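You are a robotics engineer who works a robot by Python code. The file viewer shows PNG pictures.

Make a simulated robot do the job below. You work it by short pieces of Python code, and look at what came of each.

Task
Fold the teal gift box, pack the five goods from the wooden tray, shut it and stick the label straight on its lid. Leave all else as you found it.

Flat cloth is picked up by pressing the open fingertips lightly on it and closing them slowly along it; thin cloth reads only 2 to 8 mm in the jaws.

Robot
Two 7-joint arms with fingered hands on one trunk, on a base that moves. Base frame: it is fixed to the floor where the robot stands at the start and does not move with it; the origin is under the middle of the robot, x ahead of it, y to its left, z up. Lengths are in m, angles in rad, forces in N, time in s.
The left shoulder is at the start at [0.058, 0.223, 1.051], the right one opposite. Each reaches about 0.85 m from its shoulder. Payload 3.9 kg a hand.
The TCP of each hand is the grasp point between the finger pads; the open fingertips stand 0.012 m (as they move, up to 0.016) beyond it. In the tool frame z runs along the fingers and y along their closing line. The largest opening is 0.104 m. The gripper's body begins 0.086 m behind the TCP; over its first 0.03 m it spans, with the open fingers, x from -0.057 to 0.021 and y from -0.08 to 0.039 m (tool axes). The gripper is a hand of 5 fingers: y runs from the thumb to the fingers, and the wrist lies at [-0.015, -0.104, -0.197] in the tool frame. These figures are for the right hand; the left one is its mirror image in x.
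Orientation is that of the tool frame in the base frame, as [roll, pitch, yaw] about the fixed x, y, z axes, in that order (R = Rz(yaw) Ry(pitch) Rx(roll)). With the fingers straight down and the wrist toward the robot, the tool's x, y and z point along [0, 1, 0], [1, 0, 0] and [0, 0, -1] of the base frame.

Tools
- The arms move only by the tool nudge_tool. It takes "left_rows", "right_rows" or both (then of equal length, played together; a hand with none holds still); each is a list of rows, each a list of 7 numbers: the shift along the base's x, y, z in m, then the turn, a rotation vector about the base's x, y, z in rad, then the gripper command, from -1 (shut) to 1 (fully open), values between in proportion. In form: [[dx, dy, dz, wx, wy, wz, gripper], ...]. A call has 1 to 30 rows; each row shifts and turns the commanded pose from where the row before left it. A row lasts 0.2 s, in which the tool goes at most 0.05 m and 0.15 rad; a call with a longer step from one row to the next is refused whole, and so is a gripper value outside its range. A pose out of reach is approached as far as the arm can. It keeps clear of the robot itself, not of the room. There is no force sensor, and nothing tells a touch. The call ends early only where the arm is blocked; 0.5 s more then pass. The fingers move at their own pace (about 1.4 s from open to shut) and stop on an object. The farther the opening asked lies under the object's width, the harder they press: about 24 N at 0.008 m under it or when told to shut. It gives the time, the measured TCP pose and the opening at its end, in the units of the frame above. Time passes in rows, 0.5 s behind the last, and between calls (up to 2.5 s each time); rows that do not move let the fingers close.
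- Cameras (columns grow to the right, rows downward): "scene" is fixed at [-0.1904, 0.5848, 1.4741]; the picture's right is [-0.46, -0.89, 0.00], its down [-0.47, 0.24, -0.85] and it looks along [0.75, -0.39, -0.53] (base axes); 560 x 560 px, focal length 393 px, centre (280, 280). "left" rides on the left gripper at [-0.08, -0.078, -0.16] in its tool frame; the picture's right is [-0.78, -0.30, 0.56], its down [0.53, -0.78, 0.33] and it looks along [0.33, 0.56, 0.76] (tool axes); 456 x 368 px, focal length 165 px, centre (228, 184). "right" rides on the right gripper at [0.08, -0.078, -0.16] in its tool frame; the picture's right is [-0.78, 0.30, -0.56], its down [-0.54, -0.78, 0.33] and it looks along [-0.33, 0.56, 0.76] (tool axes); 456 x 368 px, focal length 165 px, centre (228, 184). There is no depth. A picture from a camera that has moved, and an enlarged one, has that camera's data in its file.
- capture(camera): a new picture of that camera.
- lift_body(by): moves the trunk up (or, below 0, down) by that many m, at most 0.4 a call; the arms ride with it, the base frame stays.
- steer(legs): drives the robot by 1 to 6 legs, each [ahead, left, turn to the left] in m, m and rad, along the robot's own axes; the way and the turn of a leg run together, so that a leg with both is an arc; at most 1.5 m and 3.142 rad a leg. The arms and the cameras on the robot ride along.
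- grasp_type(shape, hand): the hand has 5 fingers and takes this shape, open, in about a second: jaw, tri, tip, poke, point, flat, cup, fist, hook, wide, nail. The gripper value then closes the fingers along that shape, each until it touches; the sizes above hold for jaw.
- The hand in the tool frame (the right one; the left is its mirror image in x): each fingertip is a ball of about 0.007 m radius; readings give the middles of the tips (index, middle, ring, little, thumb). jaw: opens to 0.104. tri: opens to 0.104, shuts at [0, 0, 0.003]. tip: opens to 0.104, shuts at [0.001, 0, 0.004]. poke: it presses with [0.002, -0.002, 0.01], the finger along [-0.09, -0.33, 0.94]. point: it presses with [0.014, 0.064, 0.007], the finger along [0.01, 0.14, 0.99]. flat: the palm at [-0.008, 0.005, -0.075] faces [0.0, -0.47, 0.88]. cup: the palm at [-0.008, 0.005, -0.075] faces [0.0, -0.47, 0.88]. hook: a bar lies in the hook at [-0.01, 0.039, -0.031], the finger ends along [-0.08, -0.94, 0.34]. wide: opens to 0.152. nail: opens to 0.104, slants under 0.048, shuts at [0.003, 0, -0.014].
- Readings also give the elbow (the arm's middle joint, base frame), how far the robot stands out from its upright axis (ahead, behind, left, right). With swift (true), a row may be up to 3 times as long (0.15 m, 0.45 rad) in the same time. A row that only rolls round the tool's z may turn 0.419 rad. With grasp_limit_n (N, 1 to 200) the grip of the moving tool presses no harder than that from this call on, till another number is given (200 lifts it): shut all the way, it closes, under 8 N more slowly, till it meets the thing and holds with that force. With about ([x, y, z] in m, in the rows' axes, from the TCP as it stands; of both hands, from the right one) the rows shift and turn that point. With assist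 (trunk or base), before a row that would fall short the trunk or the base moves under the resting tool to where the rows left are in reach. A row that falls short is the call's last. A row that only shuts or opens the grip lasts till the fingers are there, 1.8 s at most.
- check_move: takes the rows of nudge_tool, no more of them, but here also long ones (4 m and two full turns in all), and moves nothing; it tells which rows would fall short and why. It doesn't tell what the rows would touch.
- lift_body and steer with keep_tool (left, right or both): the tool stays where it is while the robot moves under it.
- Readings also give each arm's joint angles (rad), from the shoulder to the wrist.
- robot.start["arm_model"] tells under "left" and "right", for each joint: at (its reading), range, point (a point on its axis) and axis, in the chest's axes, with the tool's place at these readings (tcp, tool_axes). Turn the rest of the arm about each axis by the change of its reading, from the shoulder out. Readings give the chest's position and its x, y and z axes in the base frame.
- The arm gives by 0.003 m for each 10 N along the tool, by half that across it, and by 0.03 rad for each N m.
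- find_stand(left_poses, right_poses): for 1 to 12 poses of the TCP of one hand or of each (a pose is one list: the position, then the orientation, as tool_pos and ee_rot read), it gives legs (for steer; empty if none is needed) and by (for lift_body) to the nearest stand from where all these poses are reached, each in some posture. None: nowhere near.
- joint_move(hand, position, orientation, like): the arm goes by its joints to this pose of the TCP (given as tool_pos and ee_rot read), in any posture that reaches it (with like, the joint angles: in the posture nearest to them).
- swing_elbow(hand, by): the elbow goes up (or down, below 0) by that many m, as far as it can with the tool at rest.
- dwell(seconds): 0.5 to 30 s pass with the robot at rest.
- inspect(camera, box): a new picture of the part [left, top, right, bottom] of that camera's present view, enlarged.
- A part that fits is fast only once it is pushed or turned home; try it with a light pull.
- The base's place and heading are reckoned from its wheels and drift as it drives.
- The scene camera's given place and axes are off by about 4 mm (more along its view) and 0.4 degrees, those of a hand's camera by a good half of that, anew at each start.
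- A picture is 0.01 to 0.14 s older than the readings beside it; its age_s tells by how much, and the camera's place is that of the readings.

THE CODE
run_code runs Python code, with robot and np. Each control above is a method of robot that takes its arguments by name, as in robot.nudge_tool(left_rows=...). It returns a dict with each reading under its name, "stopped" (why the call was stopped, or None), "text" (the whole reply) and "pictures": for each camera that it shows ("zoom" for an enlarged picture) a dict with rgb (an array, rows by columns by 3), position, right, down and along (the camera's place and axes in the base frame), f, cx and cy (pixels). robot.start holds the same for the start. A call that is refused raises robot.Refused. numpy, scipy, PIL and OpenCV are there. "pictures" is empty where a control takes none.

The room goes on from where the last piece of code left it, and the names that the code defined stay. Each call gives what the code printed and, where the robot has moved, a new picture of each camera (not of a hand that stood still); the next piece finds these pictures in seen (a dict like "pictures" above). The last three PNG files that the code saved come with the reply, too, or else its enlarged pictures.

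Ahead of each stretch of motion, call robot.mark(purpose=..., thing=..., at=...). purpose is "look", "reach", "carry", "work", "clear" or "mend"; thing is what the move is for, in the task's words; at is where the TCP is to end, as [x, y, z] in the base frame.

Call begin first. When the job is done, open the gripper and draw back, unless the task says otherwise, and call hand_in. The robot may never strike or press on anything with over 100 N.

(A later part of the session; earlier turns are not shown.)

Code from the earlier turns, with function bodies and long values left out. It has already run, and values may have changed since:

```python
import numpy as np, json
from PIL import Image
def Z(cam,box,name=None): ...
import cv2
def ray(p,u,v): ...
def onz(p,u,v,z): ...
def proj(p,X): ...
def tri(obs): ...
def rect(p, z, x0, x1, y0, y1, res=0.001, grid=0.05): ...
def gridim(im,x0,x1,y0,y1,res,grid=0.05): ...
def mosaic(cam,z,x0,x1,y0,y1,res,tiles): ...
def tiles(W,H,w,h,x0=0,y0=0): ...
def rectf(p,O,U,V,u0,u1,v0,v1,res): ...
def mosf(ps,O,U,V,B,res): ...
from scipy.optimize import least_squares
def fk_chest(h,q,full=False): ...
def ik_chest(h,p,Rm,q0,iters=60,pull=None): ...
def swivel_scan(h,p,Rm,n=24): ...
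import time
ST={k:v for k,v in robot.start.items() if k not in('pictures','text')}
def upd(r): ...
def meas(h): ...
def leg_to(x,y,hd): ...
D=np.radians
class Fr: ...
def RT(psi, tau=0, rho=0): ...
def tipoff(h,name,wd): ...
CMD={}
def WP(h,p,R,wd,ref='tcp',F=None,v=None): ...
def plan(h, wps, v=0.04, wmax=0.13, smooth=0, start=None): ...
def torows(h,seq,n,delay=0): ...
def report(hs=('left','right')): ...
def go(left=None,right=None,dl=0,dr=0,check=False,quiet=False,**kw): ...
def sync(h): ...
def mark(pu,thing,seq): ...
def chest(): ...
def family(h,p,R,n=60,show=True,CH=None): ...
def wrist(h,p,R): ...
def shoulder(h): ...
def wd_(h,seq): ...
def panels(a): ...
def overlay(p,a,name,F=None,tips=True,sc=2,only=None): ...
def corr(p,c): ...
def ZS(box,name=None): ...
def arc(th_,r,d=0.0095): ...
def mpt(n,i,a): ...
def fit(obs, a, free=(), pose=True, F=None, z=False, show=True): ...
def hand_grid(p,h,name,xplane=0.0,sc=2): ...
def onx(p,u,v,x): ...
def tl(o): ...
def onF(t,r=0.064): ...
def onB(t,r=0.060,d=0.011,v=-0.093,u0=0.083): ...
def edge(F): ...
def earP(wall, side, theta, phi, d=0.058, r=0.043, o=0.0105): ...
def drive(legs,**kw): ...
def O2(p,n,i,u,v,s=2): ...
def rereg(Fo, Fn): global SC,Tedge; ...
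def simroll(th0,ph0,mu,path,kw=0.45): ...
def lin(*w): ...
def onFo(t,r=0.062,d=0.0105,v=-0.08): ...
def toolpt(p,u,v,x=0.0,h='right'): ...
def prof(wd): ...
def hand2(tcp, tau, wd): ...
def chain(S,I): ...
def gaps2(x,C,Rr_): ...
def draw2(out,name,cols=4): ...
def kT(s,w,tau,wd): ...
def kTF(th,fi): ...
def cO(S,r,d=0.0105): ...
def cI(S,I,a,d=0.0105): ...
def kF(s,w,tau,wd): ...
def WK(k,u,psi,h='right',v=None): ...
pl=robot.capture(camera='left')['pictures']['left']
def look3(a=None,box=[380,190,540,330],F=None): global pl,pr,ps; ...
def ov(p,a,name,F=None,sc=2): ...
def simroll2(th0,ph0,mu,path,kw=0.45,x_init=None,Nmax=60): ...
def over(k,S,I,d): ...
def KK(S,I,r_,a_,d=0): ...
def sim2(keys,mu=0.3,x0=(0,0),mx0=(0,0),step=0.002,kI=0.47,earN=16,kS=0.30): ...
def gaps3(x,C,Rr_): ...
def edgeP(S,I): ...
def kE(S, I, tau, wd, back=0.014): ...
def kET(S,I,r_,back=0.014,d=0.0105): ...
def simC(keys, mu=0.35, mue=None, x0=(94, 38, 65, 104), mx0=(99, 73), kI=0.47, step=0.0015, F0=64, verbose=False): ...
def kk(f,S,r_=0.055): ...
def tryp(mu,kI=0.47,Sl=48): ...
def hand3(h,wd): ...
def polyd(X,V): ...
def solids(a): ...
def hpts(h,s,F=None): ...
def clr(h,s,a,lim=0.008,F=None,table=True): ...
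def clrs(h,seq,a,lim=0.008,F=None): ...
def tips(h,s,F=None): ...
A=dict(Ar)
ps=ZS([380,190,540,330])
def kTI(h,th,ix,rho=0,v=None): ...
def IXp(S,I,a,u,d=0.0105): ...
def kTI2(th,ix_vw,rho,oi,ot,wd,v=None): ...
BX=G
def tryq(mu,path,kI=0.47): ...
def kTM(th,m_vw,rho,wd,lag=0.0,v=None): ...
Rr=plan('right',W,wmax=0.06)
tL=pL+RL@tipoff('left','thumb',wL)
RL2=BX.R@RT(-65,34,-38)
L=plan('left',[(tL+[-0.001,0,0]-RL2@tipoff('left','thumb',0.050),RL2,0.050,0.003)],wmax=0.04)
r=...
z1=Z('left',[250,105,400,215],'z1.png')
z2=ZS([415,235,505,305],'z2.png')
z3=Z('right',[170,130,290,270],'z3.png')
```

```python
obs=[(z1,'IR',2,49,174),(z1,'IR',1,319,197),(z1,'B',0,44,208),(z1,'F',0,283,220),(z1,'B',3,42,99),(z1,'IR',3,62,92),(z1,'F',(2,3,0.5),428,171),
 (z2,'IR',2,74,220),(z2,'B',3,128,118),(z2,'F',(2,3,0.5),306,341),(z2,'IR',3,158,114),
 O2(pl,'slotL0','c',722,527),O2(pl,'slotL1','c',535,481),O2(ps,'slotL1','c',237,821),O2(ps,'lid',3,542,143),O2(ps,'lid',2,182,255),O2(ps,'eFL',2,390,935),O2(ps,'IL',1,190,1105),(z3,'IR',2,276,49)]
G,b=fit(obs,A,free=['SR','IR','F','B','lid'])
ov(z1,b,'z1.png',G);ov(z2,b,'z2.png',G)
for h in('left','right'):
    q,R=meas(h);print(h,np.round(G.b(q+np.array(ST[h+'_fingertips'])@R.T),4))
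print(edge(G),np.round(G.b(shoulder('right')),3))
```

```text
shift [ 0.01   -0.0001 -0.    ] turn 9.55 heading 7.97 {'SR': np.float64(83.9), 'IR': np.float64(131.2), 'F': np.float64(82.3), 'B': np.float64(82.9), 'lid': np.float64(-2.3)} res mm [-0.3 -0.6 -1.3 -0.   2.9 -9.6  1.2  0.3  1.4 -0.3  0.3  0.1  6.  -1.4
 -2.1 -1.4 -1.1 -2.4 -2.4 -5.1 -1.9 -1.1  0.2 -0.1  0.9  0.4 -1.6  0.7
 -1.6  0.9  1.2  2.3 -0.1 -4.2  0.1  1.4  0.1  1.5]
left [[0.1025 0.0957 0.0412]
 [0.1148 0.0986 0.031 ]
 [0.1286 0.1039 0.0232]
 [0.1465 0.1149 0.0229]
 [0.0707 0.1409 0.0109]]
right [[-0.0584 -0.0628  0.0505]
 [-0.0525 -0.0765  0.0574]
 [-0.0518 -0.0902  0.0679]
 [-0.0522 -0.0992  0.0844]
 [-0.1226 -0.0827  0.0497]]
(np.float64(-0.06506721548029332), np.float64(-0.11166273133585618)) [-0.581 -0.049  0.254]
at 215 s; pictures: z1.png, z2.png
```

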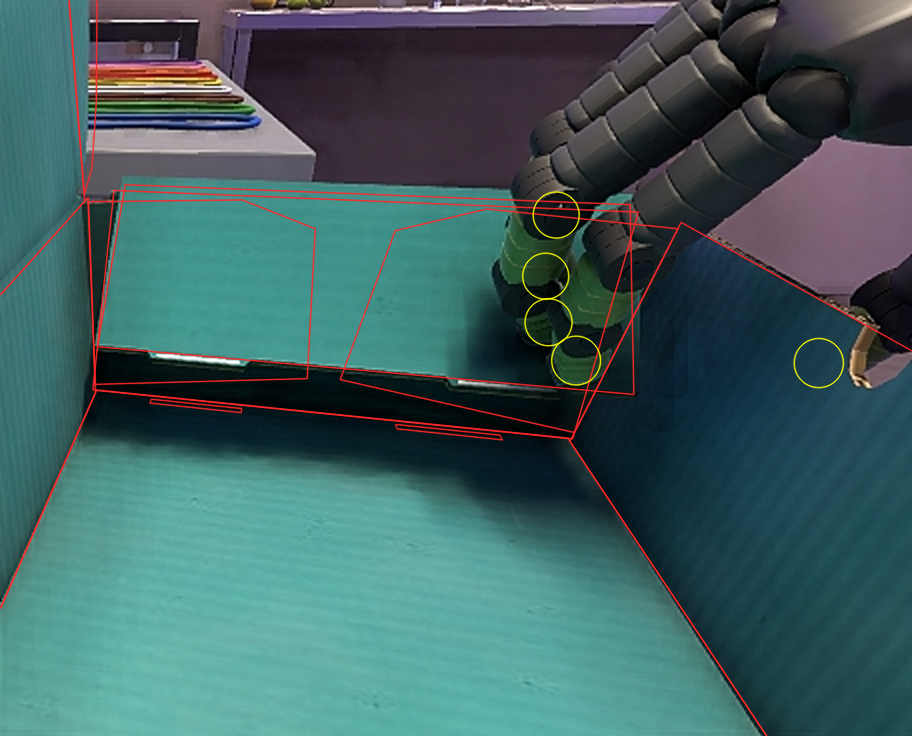

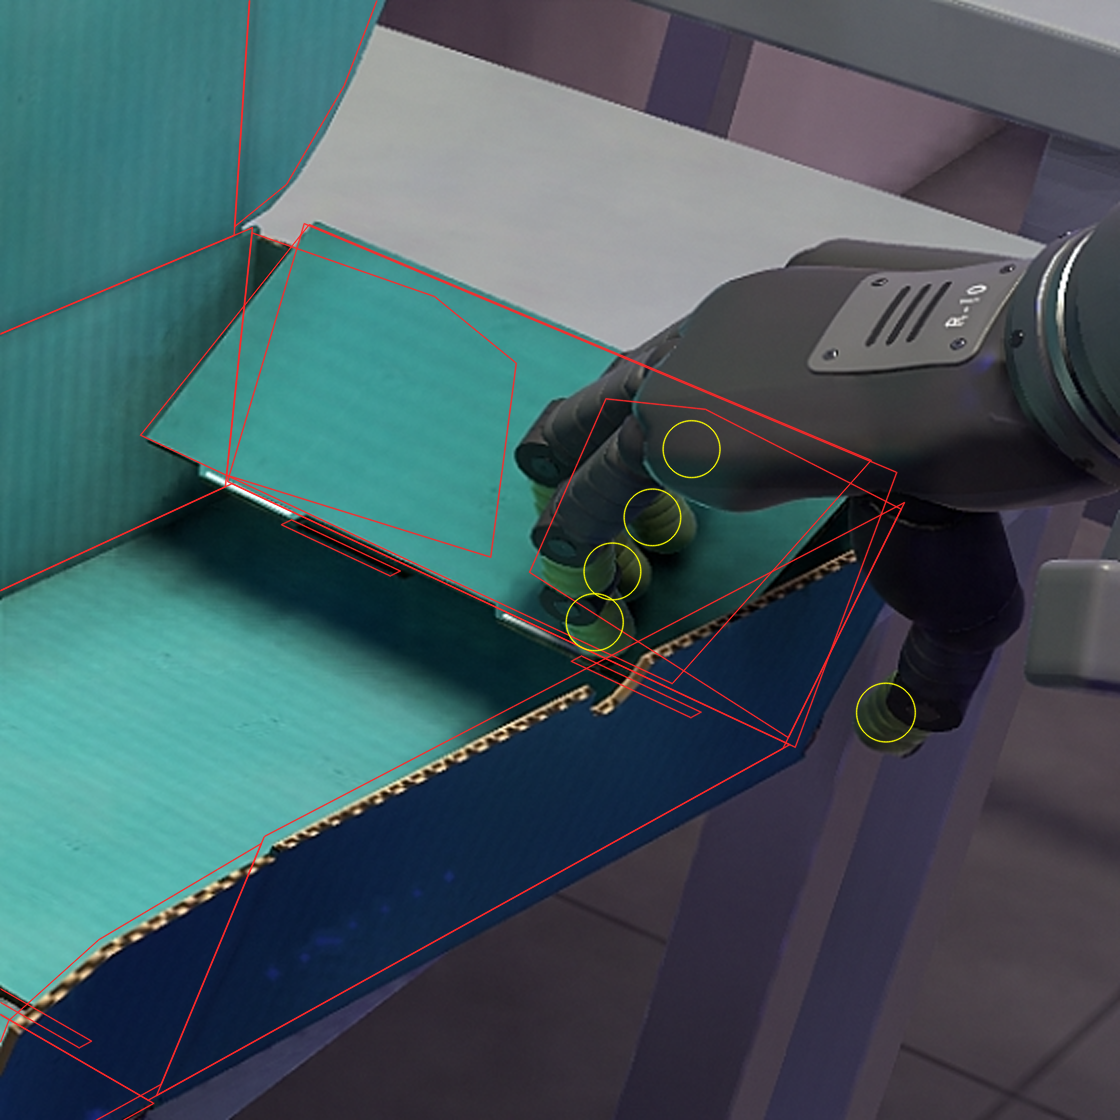

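```python
BX=G;A.update(b);A.update(F=81,B=82)
def adj(h,s,a,panel,pen,nrm):
    X,r_,nm=hpts(h,s);m=np.isin(nm,['index','middle','ring','little']);V=solids(a)[panel]
    for it in range(3):
        X,r_,nm=hpts(h,s);d=(polyd(X[m],V)-r_[m]-0.0015).min();s=(s[0]-(d+pen)*(BX.R@nrm),*s[1:])
    return s
n_=np.array([0,np.sin(D(35)),np.cos(D(35))])
s0=tuple(CMD['right']);print(clr('right',s0,A,0.005,table=False),tips('right',s0))
W=[]
for ps_,ta,ro,wd,um,a_ in((16,5,-25,0.07,-0.052,0.061),(30,6,-23,0.08,-0.051,0.06),(48,7,-19,0.082,-0.049,0.059),(66,8,-12,0.08,-0.046,0.058),(84,9,-3,0.068,-0.043,0.057),(86,10,-2,0.058,-0.042,0.057)):
    s=WP('right',IXp(84,131,a_,um),RT(ps_,ta,ro),wd,'middle');s=adj('right',s,A,'IR',0.002,n_);W.append(s)
Rr=plan('right',W,v=0.015,wmax=0.12)
for s in Rr: t=tips('right',s);print(t['thumb'],t['index'],t['middle'],clr('right',s,A,0.006,table=False))
r=go(None,Rr,check=True)
family('right',*Rr[-1][:2],n=16);
```

```text
{'middle-IR': -1, 'index-IR': 2, 'ring-IR': 0} {'thumb': array([-0.12 , -0.082,  0.049]), 'index': array([-0.057, -0.063,  0.05 ]), 'middle': array([-0.053, -0.078,  0.056]), 'ring': array([-0.05 , -0.092,  0.067])}
[-0.132 -0.091  0.046] [-0.057 -0.063  0.048] [-0.052 -0.078  0.055] {'middle-IR': -2, 'index-IR': 1, 'ring-IR': 0}
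[-0.136 -0.101  0.044] [-0.057 -0.063  0.048] [-0.051 -0.078  0.055] {'middle-IR': -2, 'index-IR': 1, 'ring-IR': -1}
[-0.136 -0.113  0.043] [-0.058 -0.064  0.049] [-0.051 -0.078  0.055] {'middle-IR': -2, 'index-IR': 1, 'ring-IR': -1}
[-0.133 -0.124  0.043] [-0.059 -0.065  0.049] [-0.05  -0.078  0.055] {'middle-IR': -2, 'index-IR': 1, 'ring-IR': 0}
[-0.127 -0.134  0.043] [-0.06  -0.067  0.05 ] [-0.049 -0.079  0.055] {'middle-IR': -2, 'index-IR': 0, 'ring-IR': 0}
[-0.121 -0.143  0.043] [-0.061 -0.068  0.05 ] [-0.049 -0.079  0.056] {'middle-IR': -2, 'index-IR': 0, 'ring-IR': 0}
[-0.112 -0.15   0.043] [-0.061 -0.069  0.051] [-0.048 -0.079  0.056] {'middle-IR': -2, 'index-IR': 0, 'ring-IR': 0}
[-0.103 -0.156  0.043] [-0.061 -0.071  0.052] [-0.047 -0.079  0.056] {'middle-IR': -2, 'index-IR': 0, 'ring-IR': 1}
[-0.094 -0.161  0.043] [-0.061 -0.073  0.053] [-0.046 -0.08   0.056] {'middle-IR': -2, 'index-IR': -1, 'ring-IR': 1}
[-0.084 -0.162  0.043] [-0.061 -0.075  0.054] [-0.045 -0.08   0.056] {'middle-IR': -2, 'index-IR': -1, 'ring-IR': 1}
[-0.074 -0.162  0.044] [-0.061 -0.076  0.055] [-0.044 -0.08   0.056] {'middle-IR': -2, 'index-IR': -1, 'ring-IR': 1}
[-0.064 -0.161  0.045] [-0.06  -0.079  0.056] [-0.043 -0.081  0.057] {'middle-IR': -2, 'index-IR': -2, 'ring-IR': 1}
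[-0.058 -0.152  0.045] [-0.059 -0.08   0.057] [-0.042 -0.081  0.057] {'middle-IR': -2, 'index-IR': -2, 'ring-IR': 1}
13 rows: every row is in reach
right fingertips at the last pose, as now bent (base frame): [[0.47, -0.423, 0.856], [0.487, -0.418, 0.857], [0.503, -0.42, 0.861], [0.518, -0.422, 0.873], [0.481, -0.489, 0.845]]
[ 1.2   0.18 -0.22  1.06 -1.92  1.97  1.83] [-0.325 -0.191  0.106] 0.04
[ 1.21  0.22 -0.31  1.06  1.32 -1.92 -1.29] [-0.33  -0.203  0.111] 0.09
[ 1.36  0.44 -0.83  1.06  1.78 -1.64 -1.29] [-0.35  -0.259  0.156] 0.37
[ 1.37  0.45 -0.85  1.06  1.8  -1.63 -1.29] [-0.35  -0.261  0.158] 0.38
[ 1.57  0.54 -1.33  1.06  2.17 -1.42 -1.38] [-0.357 -0.285  0.213] 0.58
[ 1.85  0.53 -1.9   1.06 -0.51  1.25  1.57] [-0.353 -0.283  0.282] 0.66
[ 1.91  0.52 -2.02  1.06 -0.4   1.23  1.51] [-0.351 -0.279  0.296] 0.54
[ 1.93 -0.4   2.09  1.06 -1.38 -1.88 -2.38] [-0.257 -0.04   0.306] 0.0
[ 1.94 -0.4   2.09  1.06  1.76  1.88  0.76] [-0.257 -0.04   0.306] 0.01
[ 2.11 -0.24  2.57  1.06  1.35  1.63  0.76] [-0.271 -0.081  0.357] 0.0
at 215 s; pictures: scene
```

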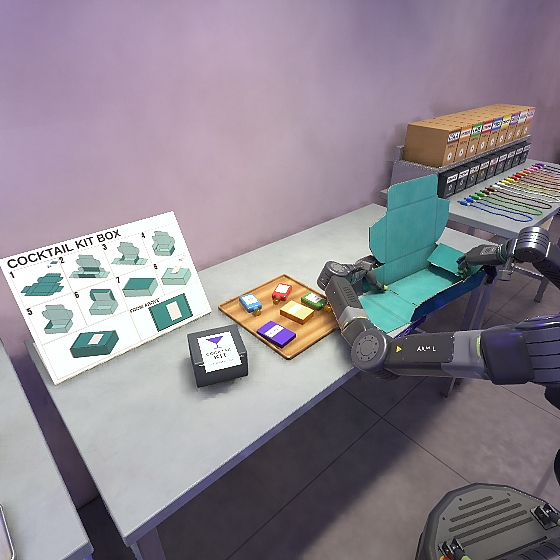

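```python
mark('work','right side wall of the teal gift box',Rr)
r=go(None,Rr);look3(box=[360,180,520,330]);print(ST['right_fingertips'])
```

```text
left tcp [0.0894 0.12   0.0256] err mm [-1.2 -2.2  6.6] rot deg [-0.   0.3  0.3] w 0.0529 elbow [-0.171  0.443  0.075] q [1.028, 0.51, -0.508, 1.007, 1.932, -1.143, -0.606]
    idx [0.1024 0.0924 0.0411] mid [0.1132 0.0972 0.0304] thumb [0.072  0.141  0.0127]
right tcp [-0.0567 -0.1137  0.054 ] err mm [-1.3  2.3 -0.1] rot deg [ 0.2 -0.1  0.1] w 0.0568 elbow [-0.343 -0.249  0.138] q [1.297, 0.387, -0.665, 1.087, 1.648, -1.719, -1.255]
    idx [-0.0593 -0.0759  0.0557] mid [-0.0435 -0.076   0.0568] thumb [-0.0578 -0.1454  0.045 ]
t 217.9 chest [-0.048, -0.2382, 1.0589]
[[0.0051, 0.0373, 0.0048], [-0.0107, 0.0384, 0.0044], [-0.0266, 0.0345, -0.0007], [-0.0414, 0.0342, -0.0109], [-0.0007, -0.0328, 0.0033]]
at 218 s; pictures: scene, right, ll.png, rr.png, ss.png
```

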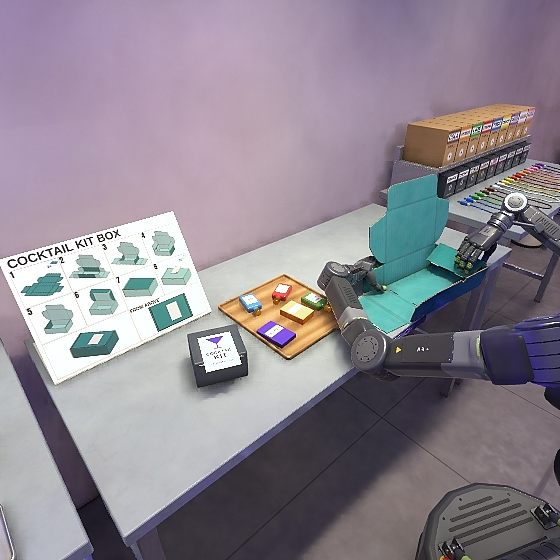

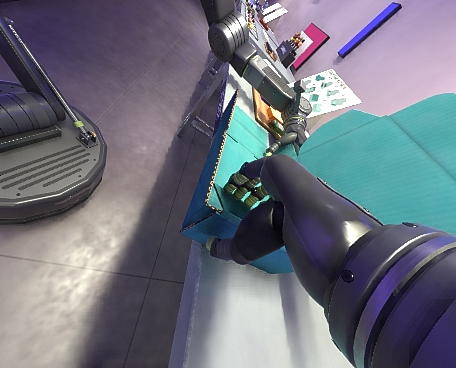

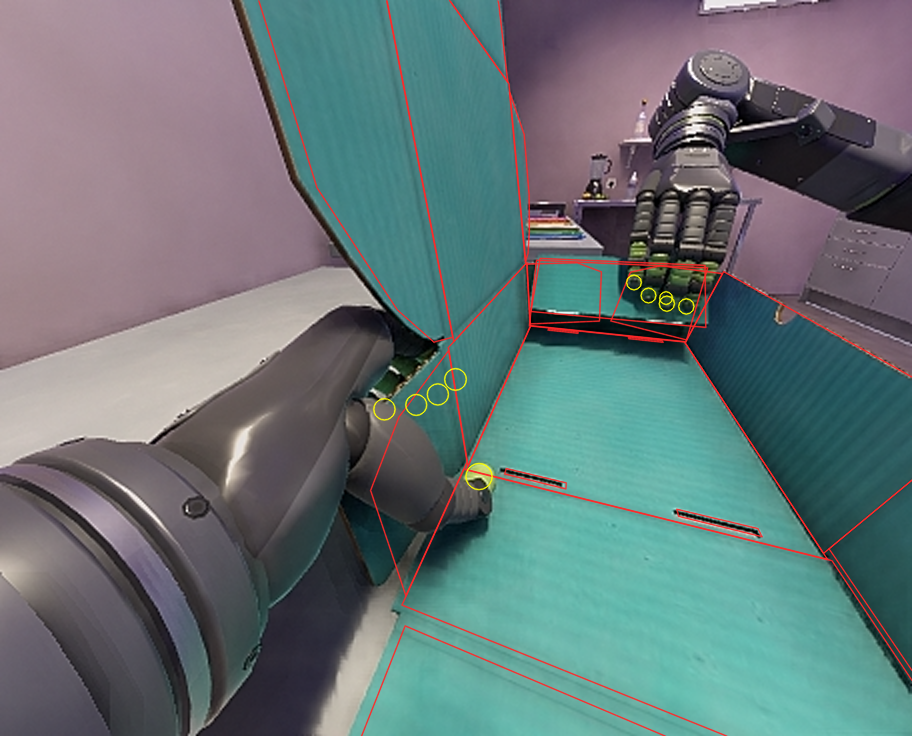

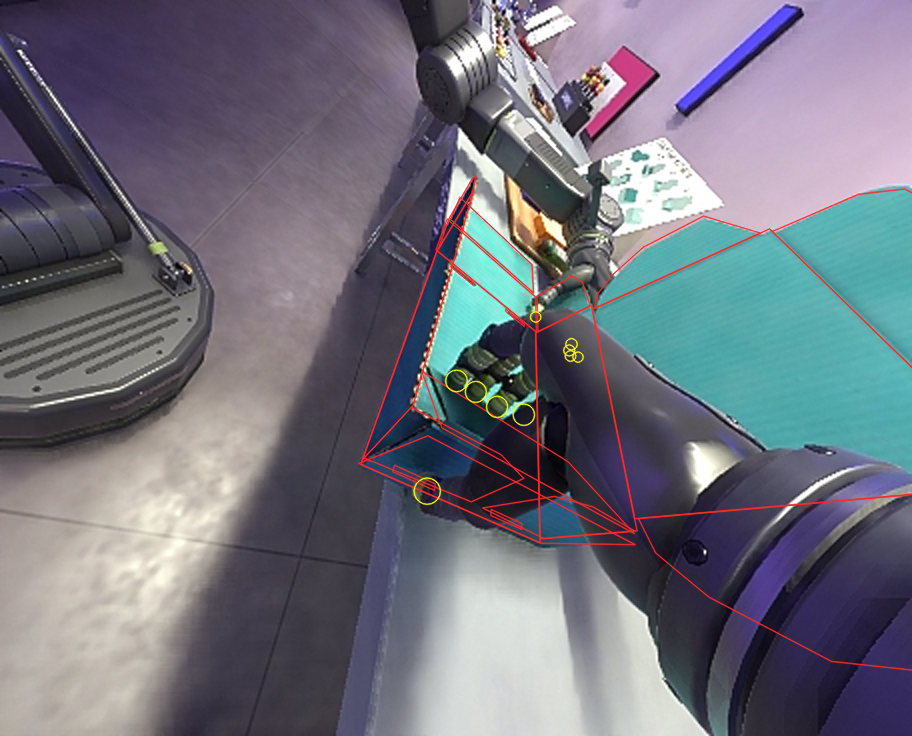

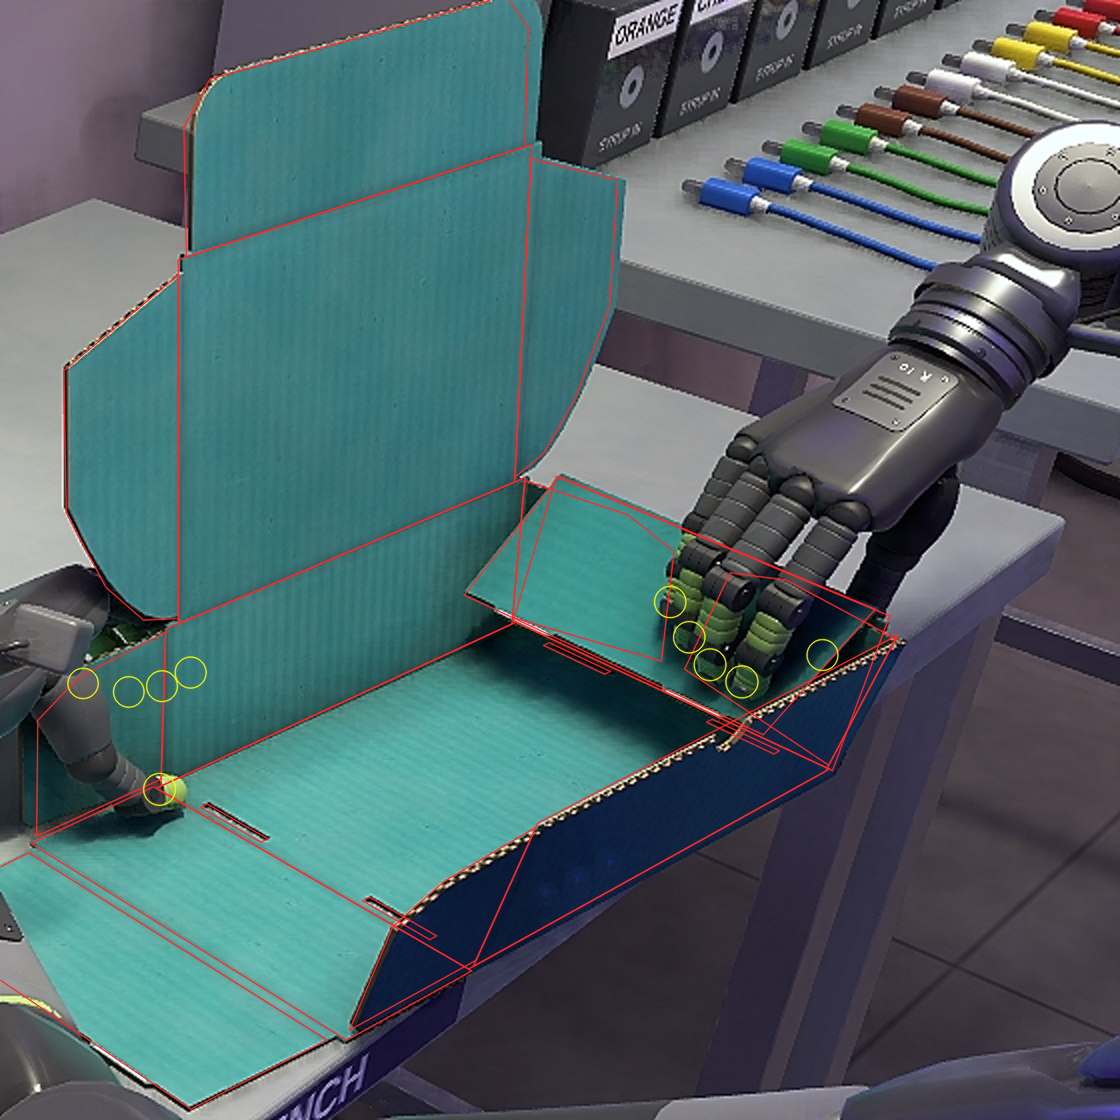

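```python
ks=[kTF(cO(85,0.043),cI(85,143,0.056,0.008)),kTF(cO(87,0.035),cI(87,158,0.055,0.008)),kTF(cO(89,0.029),cI(89,172,0.054,0.0075))]
ks.append([-0.1265,0.031,3,0.0])
print(np.round(ks,4))
Rr=plan('right',[WK(k,-0.053,88,v=0.006) for k in ks],wmax=0.06)
Rr+= [Rr[-1]]*2
for s in Rr: t=tips('right',s);print(t['thumb'],t['middle'],round(s[2],4))
r=go(None,Rr,check=True)
if 'every row' in r['text']:
    mark('work','right side wall of the teal gift box',Rr)
    r=go(None,Rr);A.update(SR=90,IR=180,F=83,B=83,eFR=90,eBR=90);look3(box=[400,220,510,320]);print(ST['right_fingertips']);print(r['text'][:300])
```

```text
[[-0.1146  0.0481  1.4361  0.0424]
 [-0.1184  0.0389 -2.5986  0.0306]
 [-0.1235  0.0328 -5.3765  0.0176]
 [-0.1265  0.031   3.      0.    ]]
[-0.056 -0.149  0.045] [-0.042 -0.083  0.052] 0.0527
[-0.055 -0.146  0.045] [-0.041 -0.085  0.048] 0.0473
[-0.054 -0.143  0.045] [-0.041 -0.087  0.044] 0.0419
[-0.054 -0.142  0.041] [-0.041 -0.092  0.038] 0.0356
[-0.054 -0.141  0.037] [-0.041 -0.098  0.033] 0.0288
[-0.054 -0.14   0.033] [-0.041 -0.106  0.028] 0.02
[-0.053 -0.138  0.031] [-0.042 -0.111  0.028] 0.0129
[-0.053 -0.136  0.029] [-0.042 -0.116  0.028] 0.0065
[-0.053 -0.134  0.028] [-0.042 -0.12   0.027] 0.0
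[-0.053 -0.134  0.028] [-0.042 -0.12   0.027] 0.0
[-0.053 -0.134  0.028] [-0.042 -0.12   0.027] 0.0
11 rows: every row is in reach
right fingertips at the last pose, as now bent (base frame): [[0.473, -0.43, 0.829], [0.49, -0.428, 0.829], [0.506, -0.429, 0.833], [0.521, -0.429, 0.845], [0.486, -0.498, 0.826]]
left tcp [0.0887 0.1217 0.0279] err mm [-2.  -0.5  8.9] rot deg [-0.3  0.   0.4] w 0.0504 elbow [-0.168  0.438  0.081] q [1.033, 0.506, -0.508, 0.998, 1.932, -1.143, -0.614]
    idx [0.1004 0.0957 0.0428] mid [0.1124 0.099  0.0329] thumb [0.0715 0.1403 0.0127]
right tcp [-0.0545 -0.1204  0.0446] err mm [-1.5  6.1 13.6] rot deg [ 1.7 -0.7  0.5] w 0.0505 elbow [-0.335 -0.24   0.148] q [1.342, 0.356, -0.719, 1.014, 1.59, -1.761, -1.302]
    idx [-0.0586 -0.0827  0.0428] mid [-0.0431 -0.0811  0.0445] thumb [-0.0559 -0.1433  0.0407]
t 220.7 chest [-0.05, -0.2362, 1.0578]
[[0.0051, 0.0373, 0.0048], [-0.0103, 0.0394, 0.0034], [-0.0269, 0.0364, -0.0015], [-0.0433, 0.0311, -0.011], [0.0008, -0.0232, 0.002]]
time_s: 220.7
left_tool_pos: [0.5892, -0.2006, 0.8279]
left_ee_rot: [2.541, 0.665, 0.411]
left_width: 0.0504
left_shape: jaw
left_fingertips: [[-0.0058, 0.0314, 0.0041], [0.0101, 0.0314, 0.0042], [0.0265, 0.0319, 0.001], [0.0425, 0.034, -0.0124], [0.0003, -0.0293, 0.003]]
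left_joint angles: [1.033,
at 221 s; pictures: scene, right, ll.png, rr.png, ss.png
```

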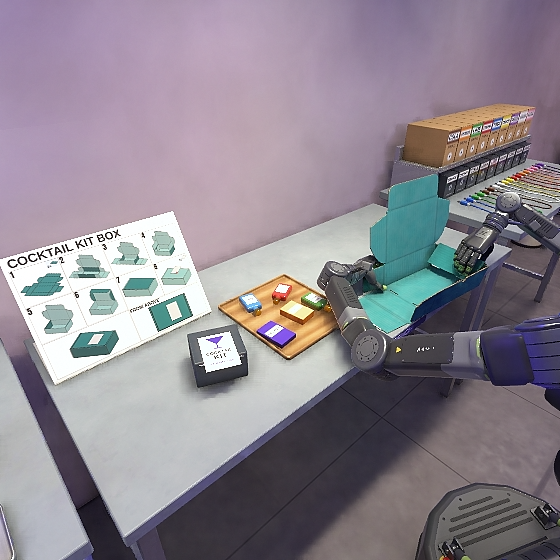

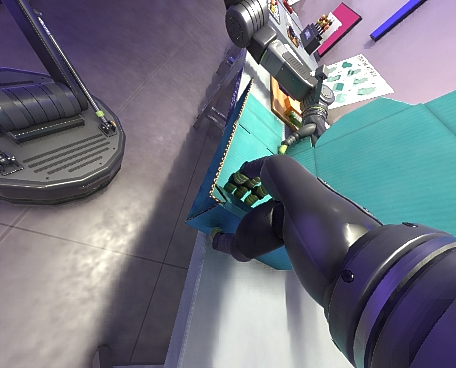

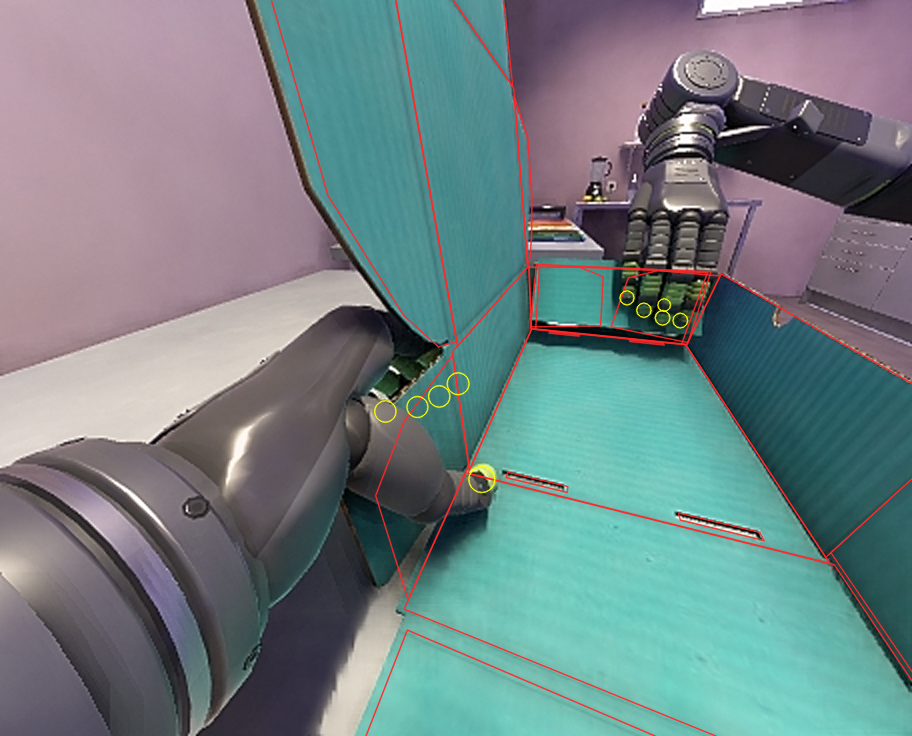

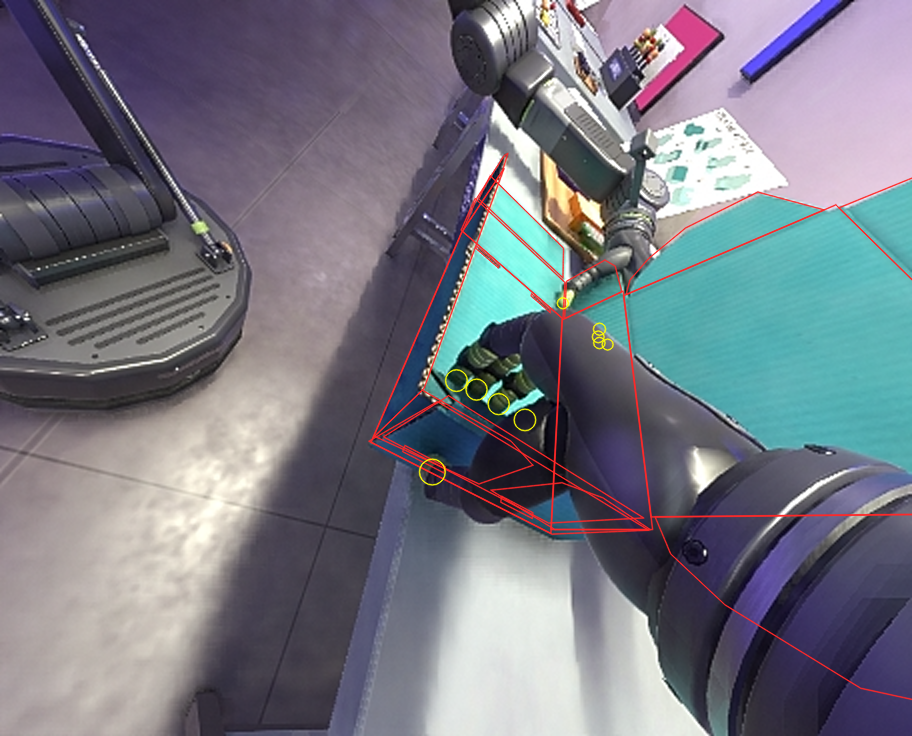

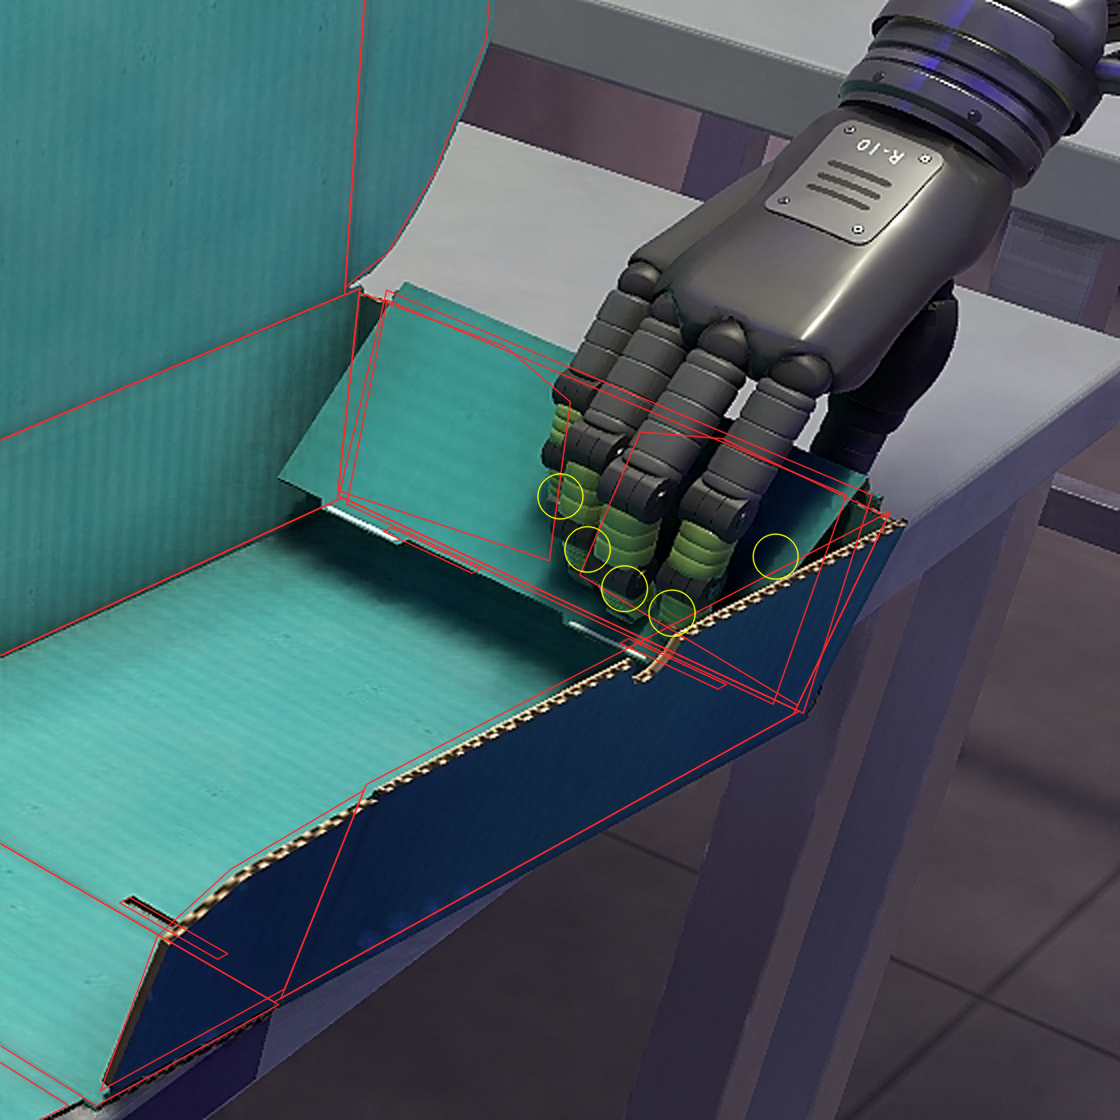

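```python
z1=Z('right',[180,165,260,245],'z1.png');z2=ZS([470,250,500,280],'z2.png');z3=ZS([425,235,455,265],'z3.png')
```

```text
at 223 s; pictures: z1.png, z2.png, z3.png
```

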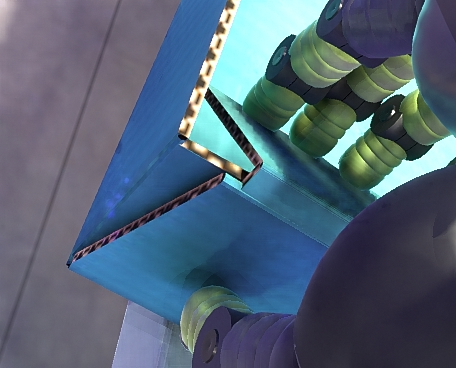

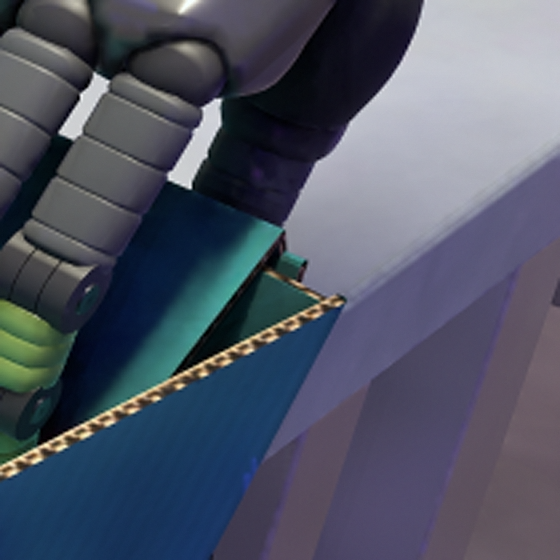

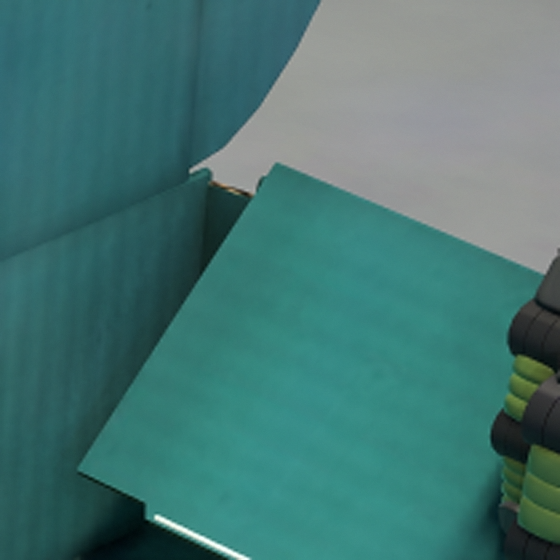

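```python
z1=Z('right',[182,172,258,233])
im=cv2.resize(z1['rgb'][100:260,150:330],None,fx=6,fy=6,interpolation=cv2.INTER_CUBIC);im=np.clip(im.astype(float)*1.3,0,255).astype(np.uint8);Image.fromarray(im).save('z1.png')
im2=im.copy()
def sec(S,I1,I2,u=-0.0845):
    e=lambda a:np.array([-np.cos(D(a)),np.sin(D(a))]);h=np.array([-0.129,0.003]);h1=h+0.0775*e(S);h2=h1+0.006*e(S+I1);h3=h2+0.0755*e(S+I1+I2)
    return np.array([[u,*h],[u,*h1],[u,*h2],[-0.080,*h2],[-0.0775,*h3]])
for (S_,I1,I2),c in(((86,72,72),(255,0,0)),((86,20,124),(255,255,0))):
    uv=(proj(z1,BX.w(sec(S_,I1,I2)))-[150,100])*6;cv2.polylines(im2,[uv.astype(np.int32)],False,c,1,cv2.LINE_AA)
Image.fromarray(im2).save('z2.png')
```

```text
at 225 s; pictures: z1.png, z2.png
```

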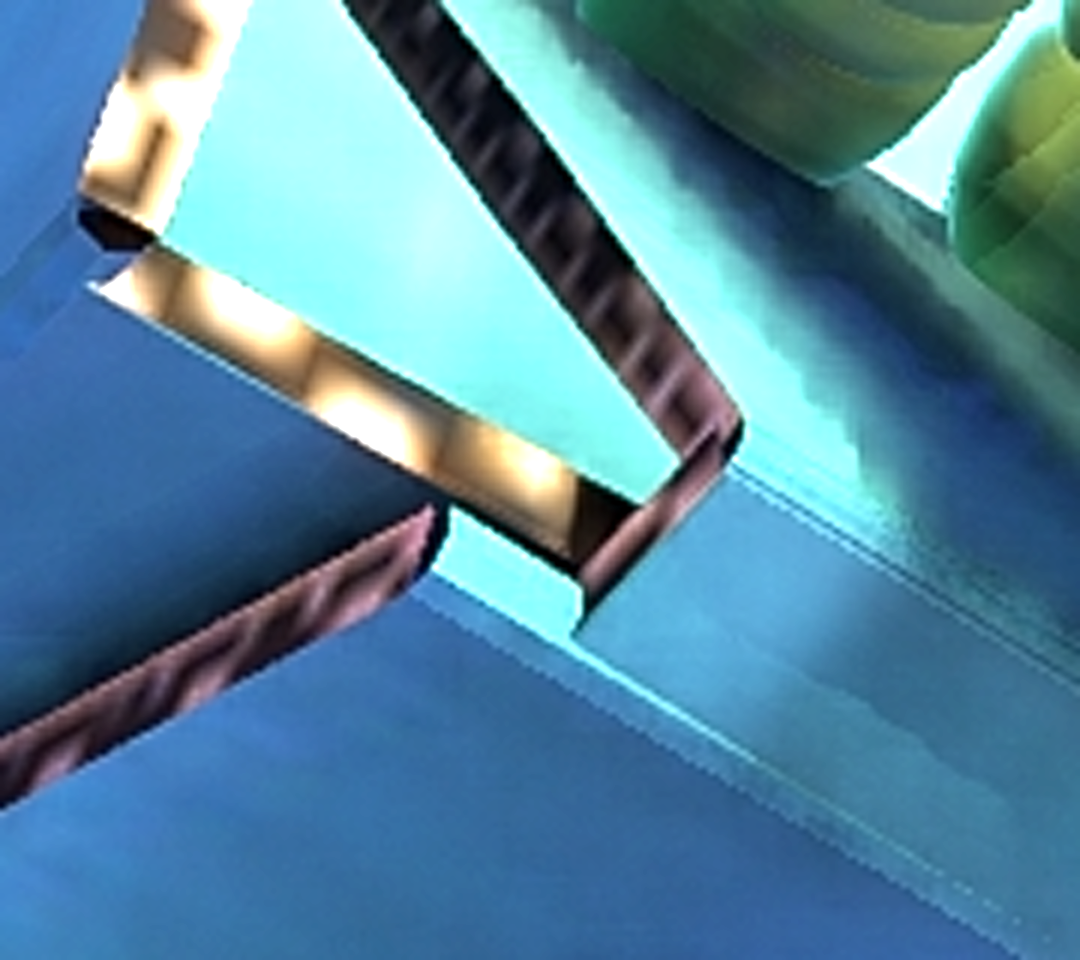

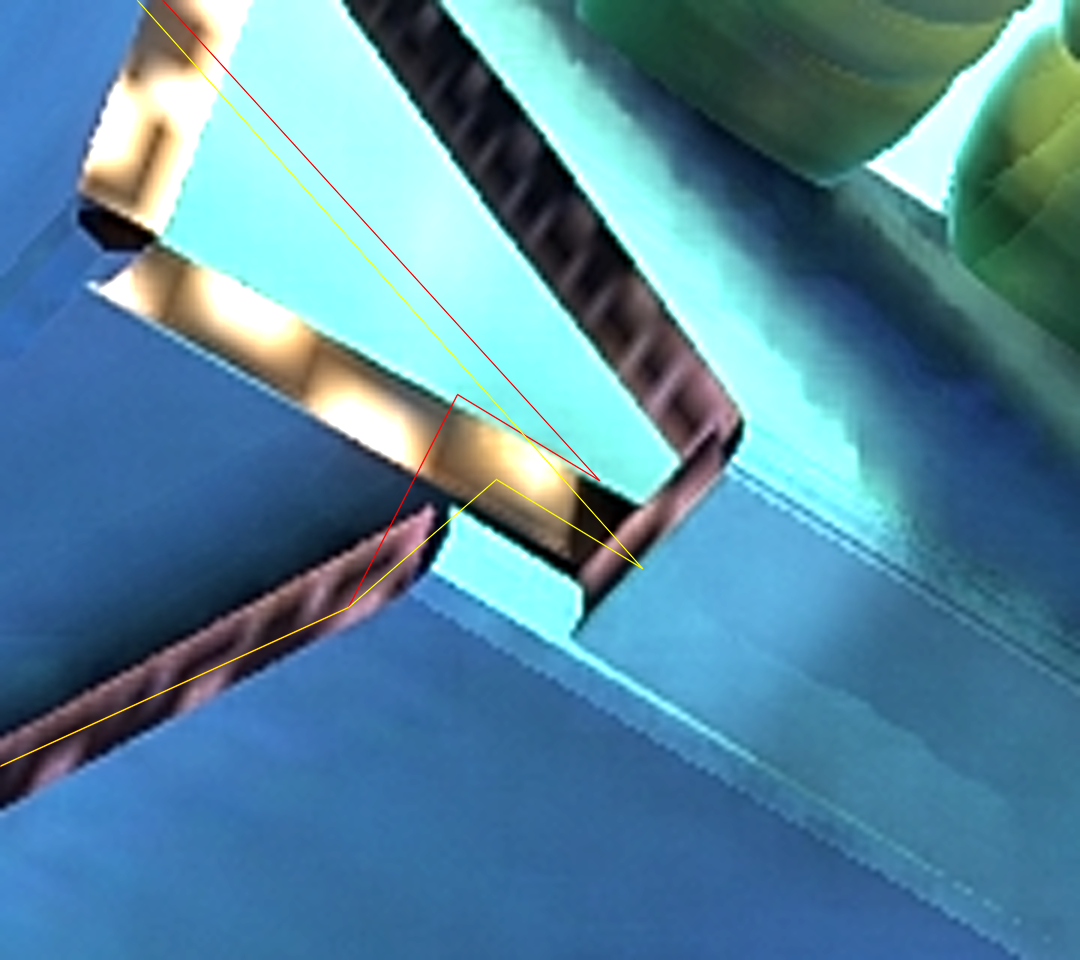

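```python
def simD(keys,mu=0.43,x0=(86,38,107,80,89),mx0=(99,57,107),kI=0.94,step=0.002,F0=64,ph0=74,K=1e5):
    x=np.r_[np.radians(x0),0,0];mx=np.radians(mx0).astype(float);keys=np.array(keys,float);Kh=2800
    C=np.array([(0.054,0.071,0),(0.054,0.071,0.003),(0.078,0.059,0),(0.078,0.004,0.003)])
    def con(y,c):
        t,f=y[3],y[4];d,r,o=C.T;dn=d*np.sin(f)-o*np.cos(f)
        P=np.stack([0.083+r*np.cos(t)-dn*np.sin(t),-0.126-d*np.cos(f)-o*np.sin(f),0.003+r*np.sin(t)+dn*np.cos(t)],1)
        an=np.cumsum(y[:3]);E=np.stack([-np.cos(an),np.sin(an)],1);Nn=np.stack([np.sin(an),np.cos(an)],1)
        h=np.array([-0.129,0.003]);H=np.array([h,h+0.0775*E[0],h+0.0775*E[0]+0.006*E[1]])
        rel=P[None,:,1:]-H[:,None];g=(rel*Nn[:,None]).sum(-1).ravel();l=np.stack([np.broadcast_to(P[:,0],(3,4)),(rel*E[:,None]).sum(-1)],-1).reshape(-1,2)
        f=c[:2]+y[5:7]-H[2];t=c[2:]+y[5:7]-H[0]
        return np.r_[g,f@-Nn[2]-0.0105,-t@Nn[0]-0.0105],np.vstack([l,[0,f@E[2]],[0,t@E[0]]])
    out=[];N=np.zeros(14);prev=keys[0];Kk=np.r_[np.full(12,2*K),5e3,4e3]
    for a,b in zip(keys,keys[1:]):
        n=int(max(np.abs(b-a).max()/step,1))
        for k in range(1,n+1):
            c=a+(b-a)*k/n;l0=con(x,prev)[1];y=x.copy();sl=np.full(14,5e-4)
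            for it in range(10):
                def res(y):
                    g,l=con(y,c);r=[]
                    for kk_,yy,m in((0.30,y[0],mx[0]),(kI,y[1],mx[1]),(kI,y[2],mx[2])):
                        r.append(np.sqrt(kk_)*(yy-0.49*m) if yy<m else np.sqrt(kk_*(0.51*m)**2+0.51*kk_*(yy**2-m**2)))
                    return np.r_[r,np.sqrt(0.9)*(y[3]-D(F0)),np.sqrt(0.25)*(y[4]-D(ph0)),10*max(y[4]-D(132),0),20*max(y[3]-D(92),0),10*max(y[2]-D(135),0),np.sqrt(Kh)*y[5:7],np.sqrt(Kk)*np.minimum(g,0),(np.sqrt(mu*N/sl)[:,None]*(l-l0)).ravel()]
                y=least_squares(res,y,x_scale=[1,1,1,1,1,.05,.05],max_nfev=10).x
                g,l=con(y,c);N=0.5*N+0.5*Kk*np.maximum(-g,0);sl=np.maximum(np.linalg.norm(l-l0,axis=1),5e-6)
            x=y;mx=np.maximum(mx,x[:3]);prev=c
        out.append([*np.degrees(x[:5]),con(x,c)[1][12,1]*1e3,N[12],N[13],N[:12].sum()/2,x[5]*1e3,x[6]*1e3])
    return np.array(out)
def P_(S,I,a_,r_,d,ds=0): return [*cI(S,I,a_,0.0105-d),*cO(S-ds,r_)]
t0=time.time()
for mu in(0.35,0.45):
    o=simD([P_(84,131,0.057,0.043,0.002),P_(85,143,0.056,0.043,0.0025),P_(86,155,0.055,0.035,0.002),P_(87,162,0.055,0.03,0.002)],mu=mu,x0=(84,60,71,80,88),mx0=(99,60,71))
    print(mu,'S I1 I2 F phi a f thumb ear dx dw');print(np.round(o).astype(int))
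print(time.time()-t0)
```

```text
0.35 S I1 I2 F phi a f thumb ear dx dw
[[87 68 72 81 89 55 12  4  7  2  2]
 [87 70 81 81 89 54 13  6 19  2  2]
 [87 73 86 81 89 54 14  7 24  2  3]]
0.45 S I1 I2 F phi a f thumb ear dx dw
[[87 67 73 81 89 55 12  5  8  3  2]
 [87 71 81 81 89 54 13  7 13  2  2]
 [87 72 86 81 89 54 14  8 22  2  3]]
2.7001426219940186
at 225 s; pictures: none, as the robot has not moved
```

```python
lock=[P_(84,131,0.057,0.043,0.002),P_(85,143,0.056,0.043,0.0025),P_(86,155,0.055,0.035,0.002),P_(87,162,0.055,0.03,0.002),P_(87,170,0.055,0.03,0.002)]
rock=[P_(86,140,0.057,0.043,0.002,6),P_(82,116,0.057,0.048,0.002,10),P_(76,109,0.057,0.048,0.002,8),P_(69,111,0.055,0.048,0.003,1),P_(69,120,0.055,0.046,0.006),P_(75,127,0.055,0.044,0.006),P_(80,138,0.055,0.04,0.005),P_(84,152,0.055,0.036,0.004),P_(86,165,0.055,0.03,0.004),P_(88,178,0.055,0.03,0.004)]
for mu in(0.5,0.6):
    o=simD(lock,mu=mu,x0=(84,60,71,80,88),mx0=(99,60,71))
    print(mu,'S I1 I2 F phi a f thumb ear dx dw');print(np.round(o).astype(int))
    o=simD([P_(86,145,0.057,0.04,0.004)]+rock,mu=mu,x0=(86,42,103,80,88),mx0=(99,62,107));print(np.round(o).astype(int))
```

```text
0.5 S I1 I2 F phi a f thumb ear dx dw
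[[87 66 74 81 89 56 12  5  9  3  1]
 [87 71 80 81 89 55 13  7 10  2  2]
 [87 72 86 81 89 55 14  8 20  2  3]
 [87 74 92 81 89 55 14  8 30  2  2]]
[[ 87  58  80  80  89  59   8   0   6   3   1]
 [ 84  47  68  80  89  56   5   0   2   1   2]
 [ 79  43  65  79  87  55   5   0   3   1   2]
 [ 75  42  64  79  87  48   7   0   6   1   3]
 [ 76  40  70  80  87  48  24   0  27   2   8]
 [ 81  51  75  85  89  48  11   0   8   1   4]
 [ 86  59  80  82  89  48   9   0   2   2   3]
 [ 87  64  87  80  89  51  11   1  12   2   4]
 [ 87  67  96  80  89  52  13   5  38   2   5]
 [ 87  72 104  81  89  53  15   9  59   2   4]]
0.6 S I1 I2 F phi a f thumb ear dx dw
[[87 64 76 81 89 56 13  6 12  3  1]
 [87 70 81 81 89 55 14  8 10  3  2]
 [87 73 86 81 89 55 14  8 16  2  2]
 [87 74 92 81 89 55 14  8 28  2  2]]
[[ 87  57  80  80  89  59   9   0   7   3   1]
 [ 84  47  68  80  89  56   5   0   2   1   2]
 [ 78  43  65  79  87  56   5   0   3   1   2]
 [ 75  43  65  80  86  50   8   0   6   2   3]
 [ 75  39  69  80  87  50  26   0  30   2   9]
 [ 82  37  72  80  96  50  39   3  47   4  12]
 [ 86  34  78  82 102  50  57  14  72   7  16]
 [ 87  66  85  86  91  50  11   1   4   1   5]
 [ 87  71  93  81  89  52  12   5  21   2   5]
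 [ 87  74 102  81  89  53  15   9  45   2   4]]
at 225 s; pictures: none, as the robot has not moved
```

```python
A.update(SR=86,IR=145,F=80,B=81.5,eFR=88,eBR=88,eBL=-15)
pm,Rm_=meas('right');print(np.round(BX.b(pm),4))
Rr=plan('right',[WP('right',[-0.0535,-0.1225,0.042],RT(88,4),0.0,v=0.004)])
pL,RL,wL=CMD['left'];zL=RL[:,2]
RF=RT(-35,50)
wl=[(pL+[0,0,0.009]-0.005*zL,RL,0.055,0.008),(pL+[0,0,0.012]-0.05*zL+BX.R@[0.004,0,0],RL,0.07,0.025),(pL+[0,0,0.02]-0.115*zL,BX.R@RT(-60,32,-30),0.07,None),
    WP('left',[0.02,0.215,0.135],RT(-50,35,-15),0.05),WP('left',[-0.10,0.13,0.135],RT(-40,45,0),0.02),WP('left',[-0.15,0.0,0.09],RF,0.0),WP('left',[-0.125,-0.085,0.058],RF,0.0,'ring',v=0.03)]
L=plan('left',wl,v=0.045,smooth=0)
clrs('left',L,A,0.008)
def hh(sl,sr):
    Xl,rl,nl=hpts('left',sl);Xr,rr,nr=hpts('right',sr);d=np.linalg.norm(Xl[:,None]-Xr[None],axis=2)-rl[:,None]-rr[None];i,j=np.unravel_index(d.argmin(),d.shape);return round(d.min(),3),nl[i],nr[j]
sE=WP('left',[-0.095,-0.085,0.058],RF,0.0,'ring');print(hh(sE,(Rr[-1][0],Rr[-1][1],0.055)),tips('left',sE),clr('left',sE,dict(A,F=88),0.006),np.round(BX.b(wrist('left',*sE[:2])),3))
r=go(L+plan('left',[sE],start=L[-1]),Rr,dl=3,check=True)
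```

```text
[-0.0545 -0.1204  0.0446]
0 [0.092 0.124 0.026] 0.577 {'index-B': 5, 'thumb-eBL': 0, 'thumb-SL': 0, 'thumb-table': 3}
1 [0.096 0.131 0.037] 0.578 {'thumb-eBL': 1}
2 [0.105 0.146 0.053] 0.583 {'thumb-eBL': 3}
3 [0.115 0.163 0.072] 0.578 {}
4 [0.123 0.183 0.095] 0.555 {}
5 [0.123 0.201 0.115] 0.526 {}
6 [0.081 0.207 0.123] 0.46 {'middle-fL': 1, 'index-fL': -1}
7 [0.038 0.212 0.131] 0.395 {}
8 [-0.     0.201  0.135] 0.336 {}
9 [-0.036  0.176  0.135] 0.286 {}
10 [-0.071  0.15   0.135] 0.243 {}
11 [-0.103  0.122  0.132] 0.22 {}
12 [-0.118  0.084  0.119] 0.233 {}
13 [-0.133  0.045  0.106] 0.256 {}
14 [-0.148  0.006  0.092] 0.287 {}
15 [-0.149 -0.023  0.082] 0.315 {}
16 [-0.148 -0.05   0.072] 0.342 {}
17 [-0.147 -0.078  0.062] 0.37 {}
18 [-0.145 -0.105  0.052] 0.397 {}
(np.float64(0.021), np.str_('ring'), np.str_('index')) {'thumb': array([-0.118, -0.103,  0.045]), 'index': array([-0.113, -0.114,  0.055]), 'middle': array([-0.103, -0.1  ,  0.055]), 'ring': array([-0.095, -0.085,  0.058])} {'ring-F': 0, 'little-F': -1} [-0.285  0.032  0.099]
23 rows: left hand would fall short: row 15 (row 15: joint 4 at its end (1 is at the shoulder); short by 0.036 m and 0.087 rad; another posture of the arm reaches the last pose; with assist the robot looks for a place from which the rows are in reach)
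left fingertips at the last pose, as now bent (base frame): [[0.436, -0.47, 0.875], [0.443, -0.455, 0.875], [0.448, -0.44, 0.877], [0.448, -0.422, 0.887], [0.4, -0.445, 0.83]]
right fingertips at the last pose, as now bent (base frame): [[0.472, -0.426, 0.841], [0.487, -0.422, 0.841], [0.505, -0.424, 0.844], [0.521, -0.428, 0.856], [0.483, -0.485, 0.838]]
at 227 s; pictures: scene
```

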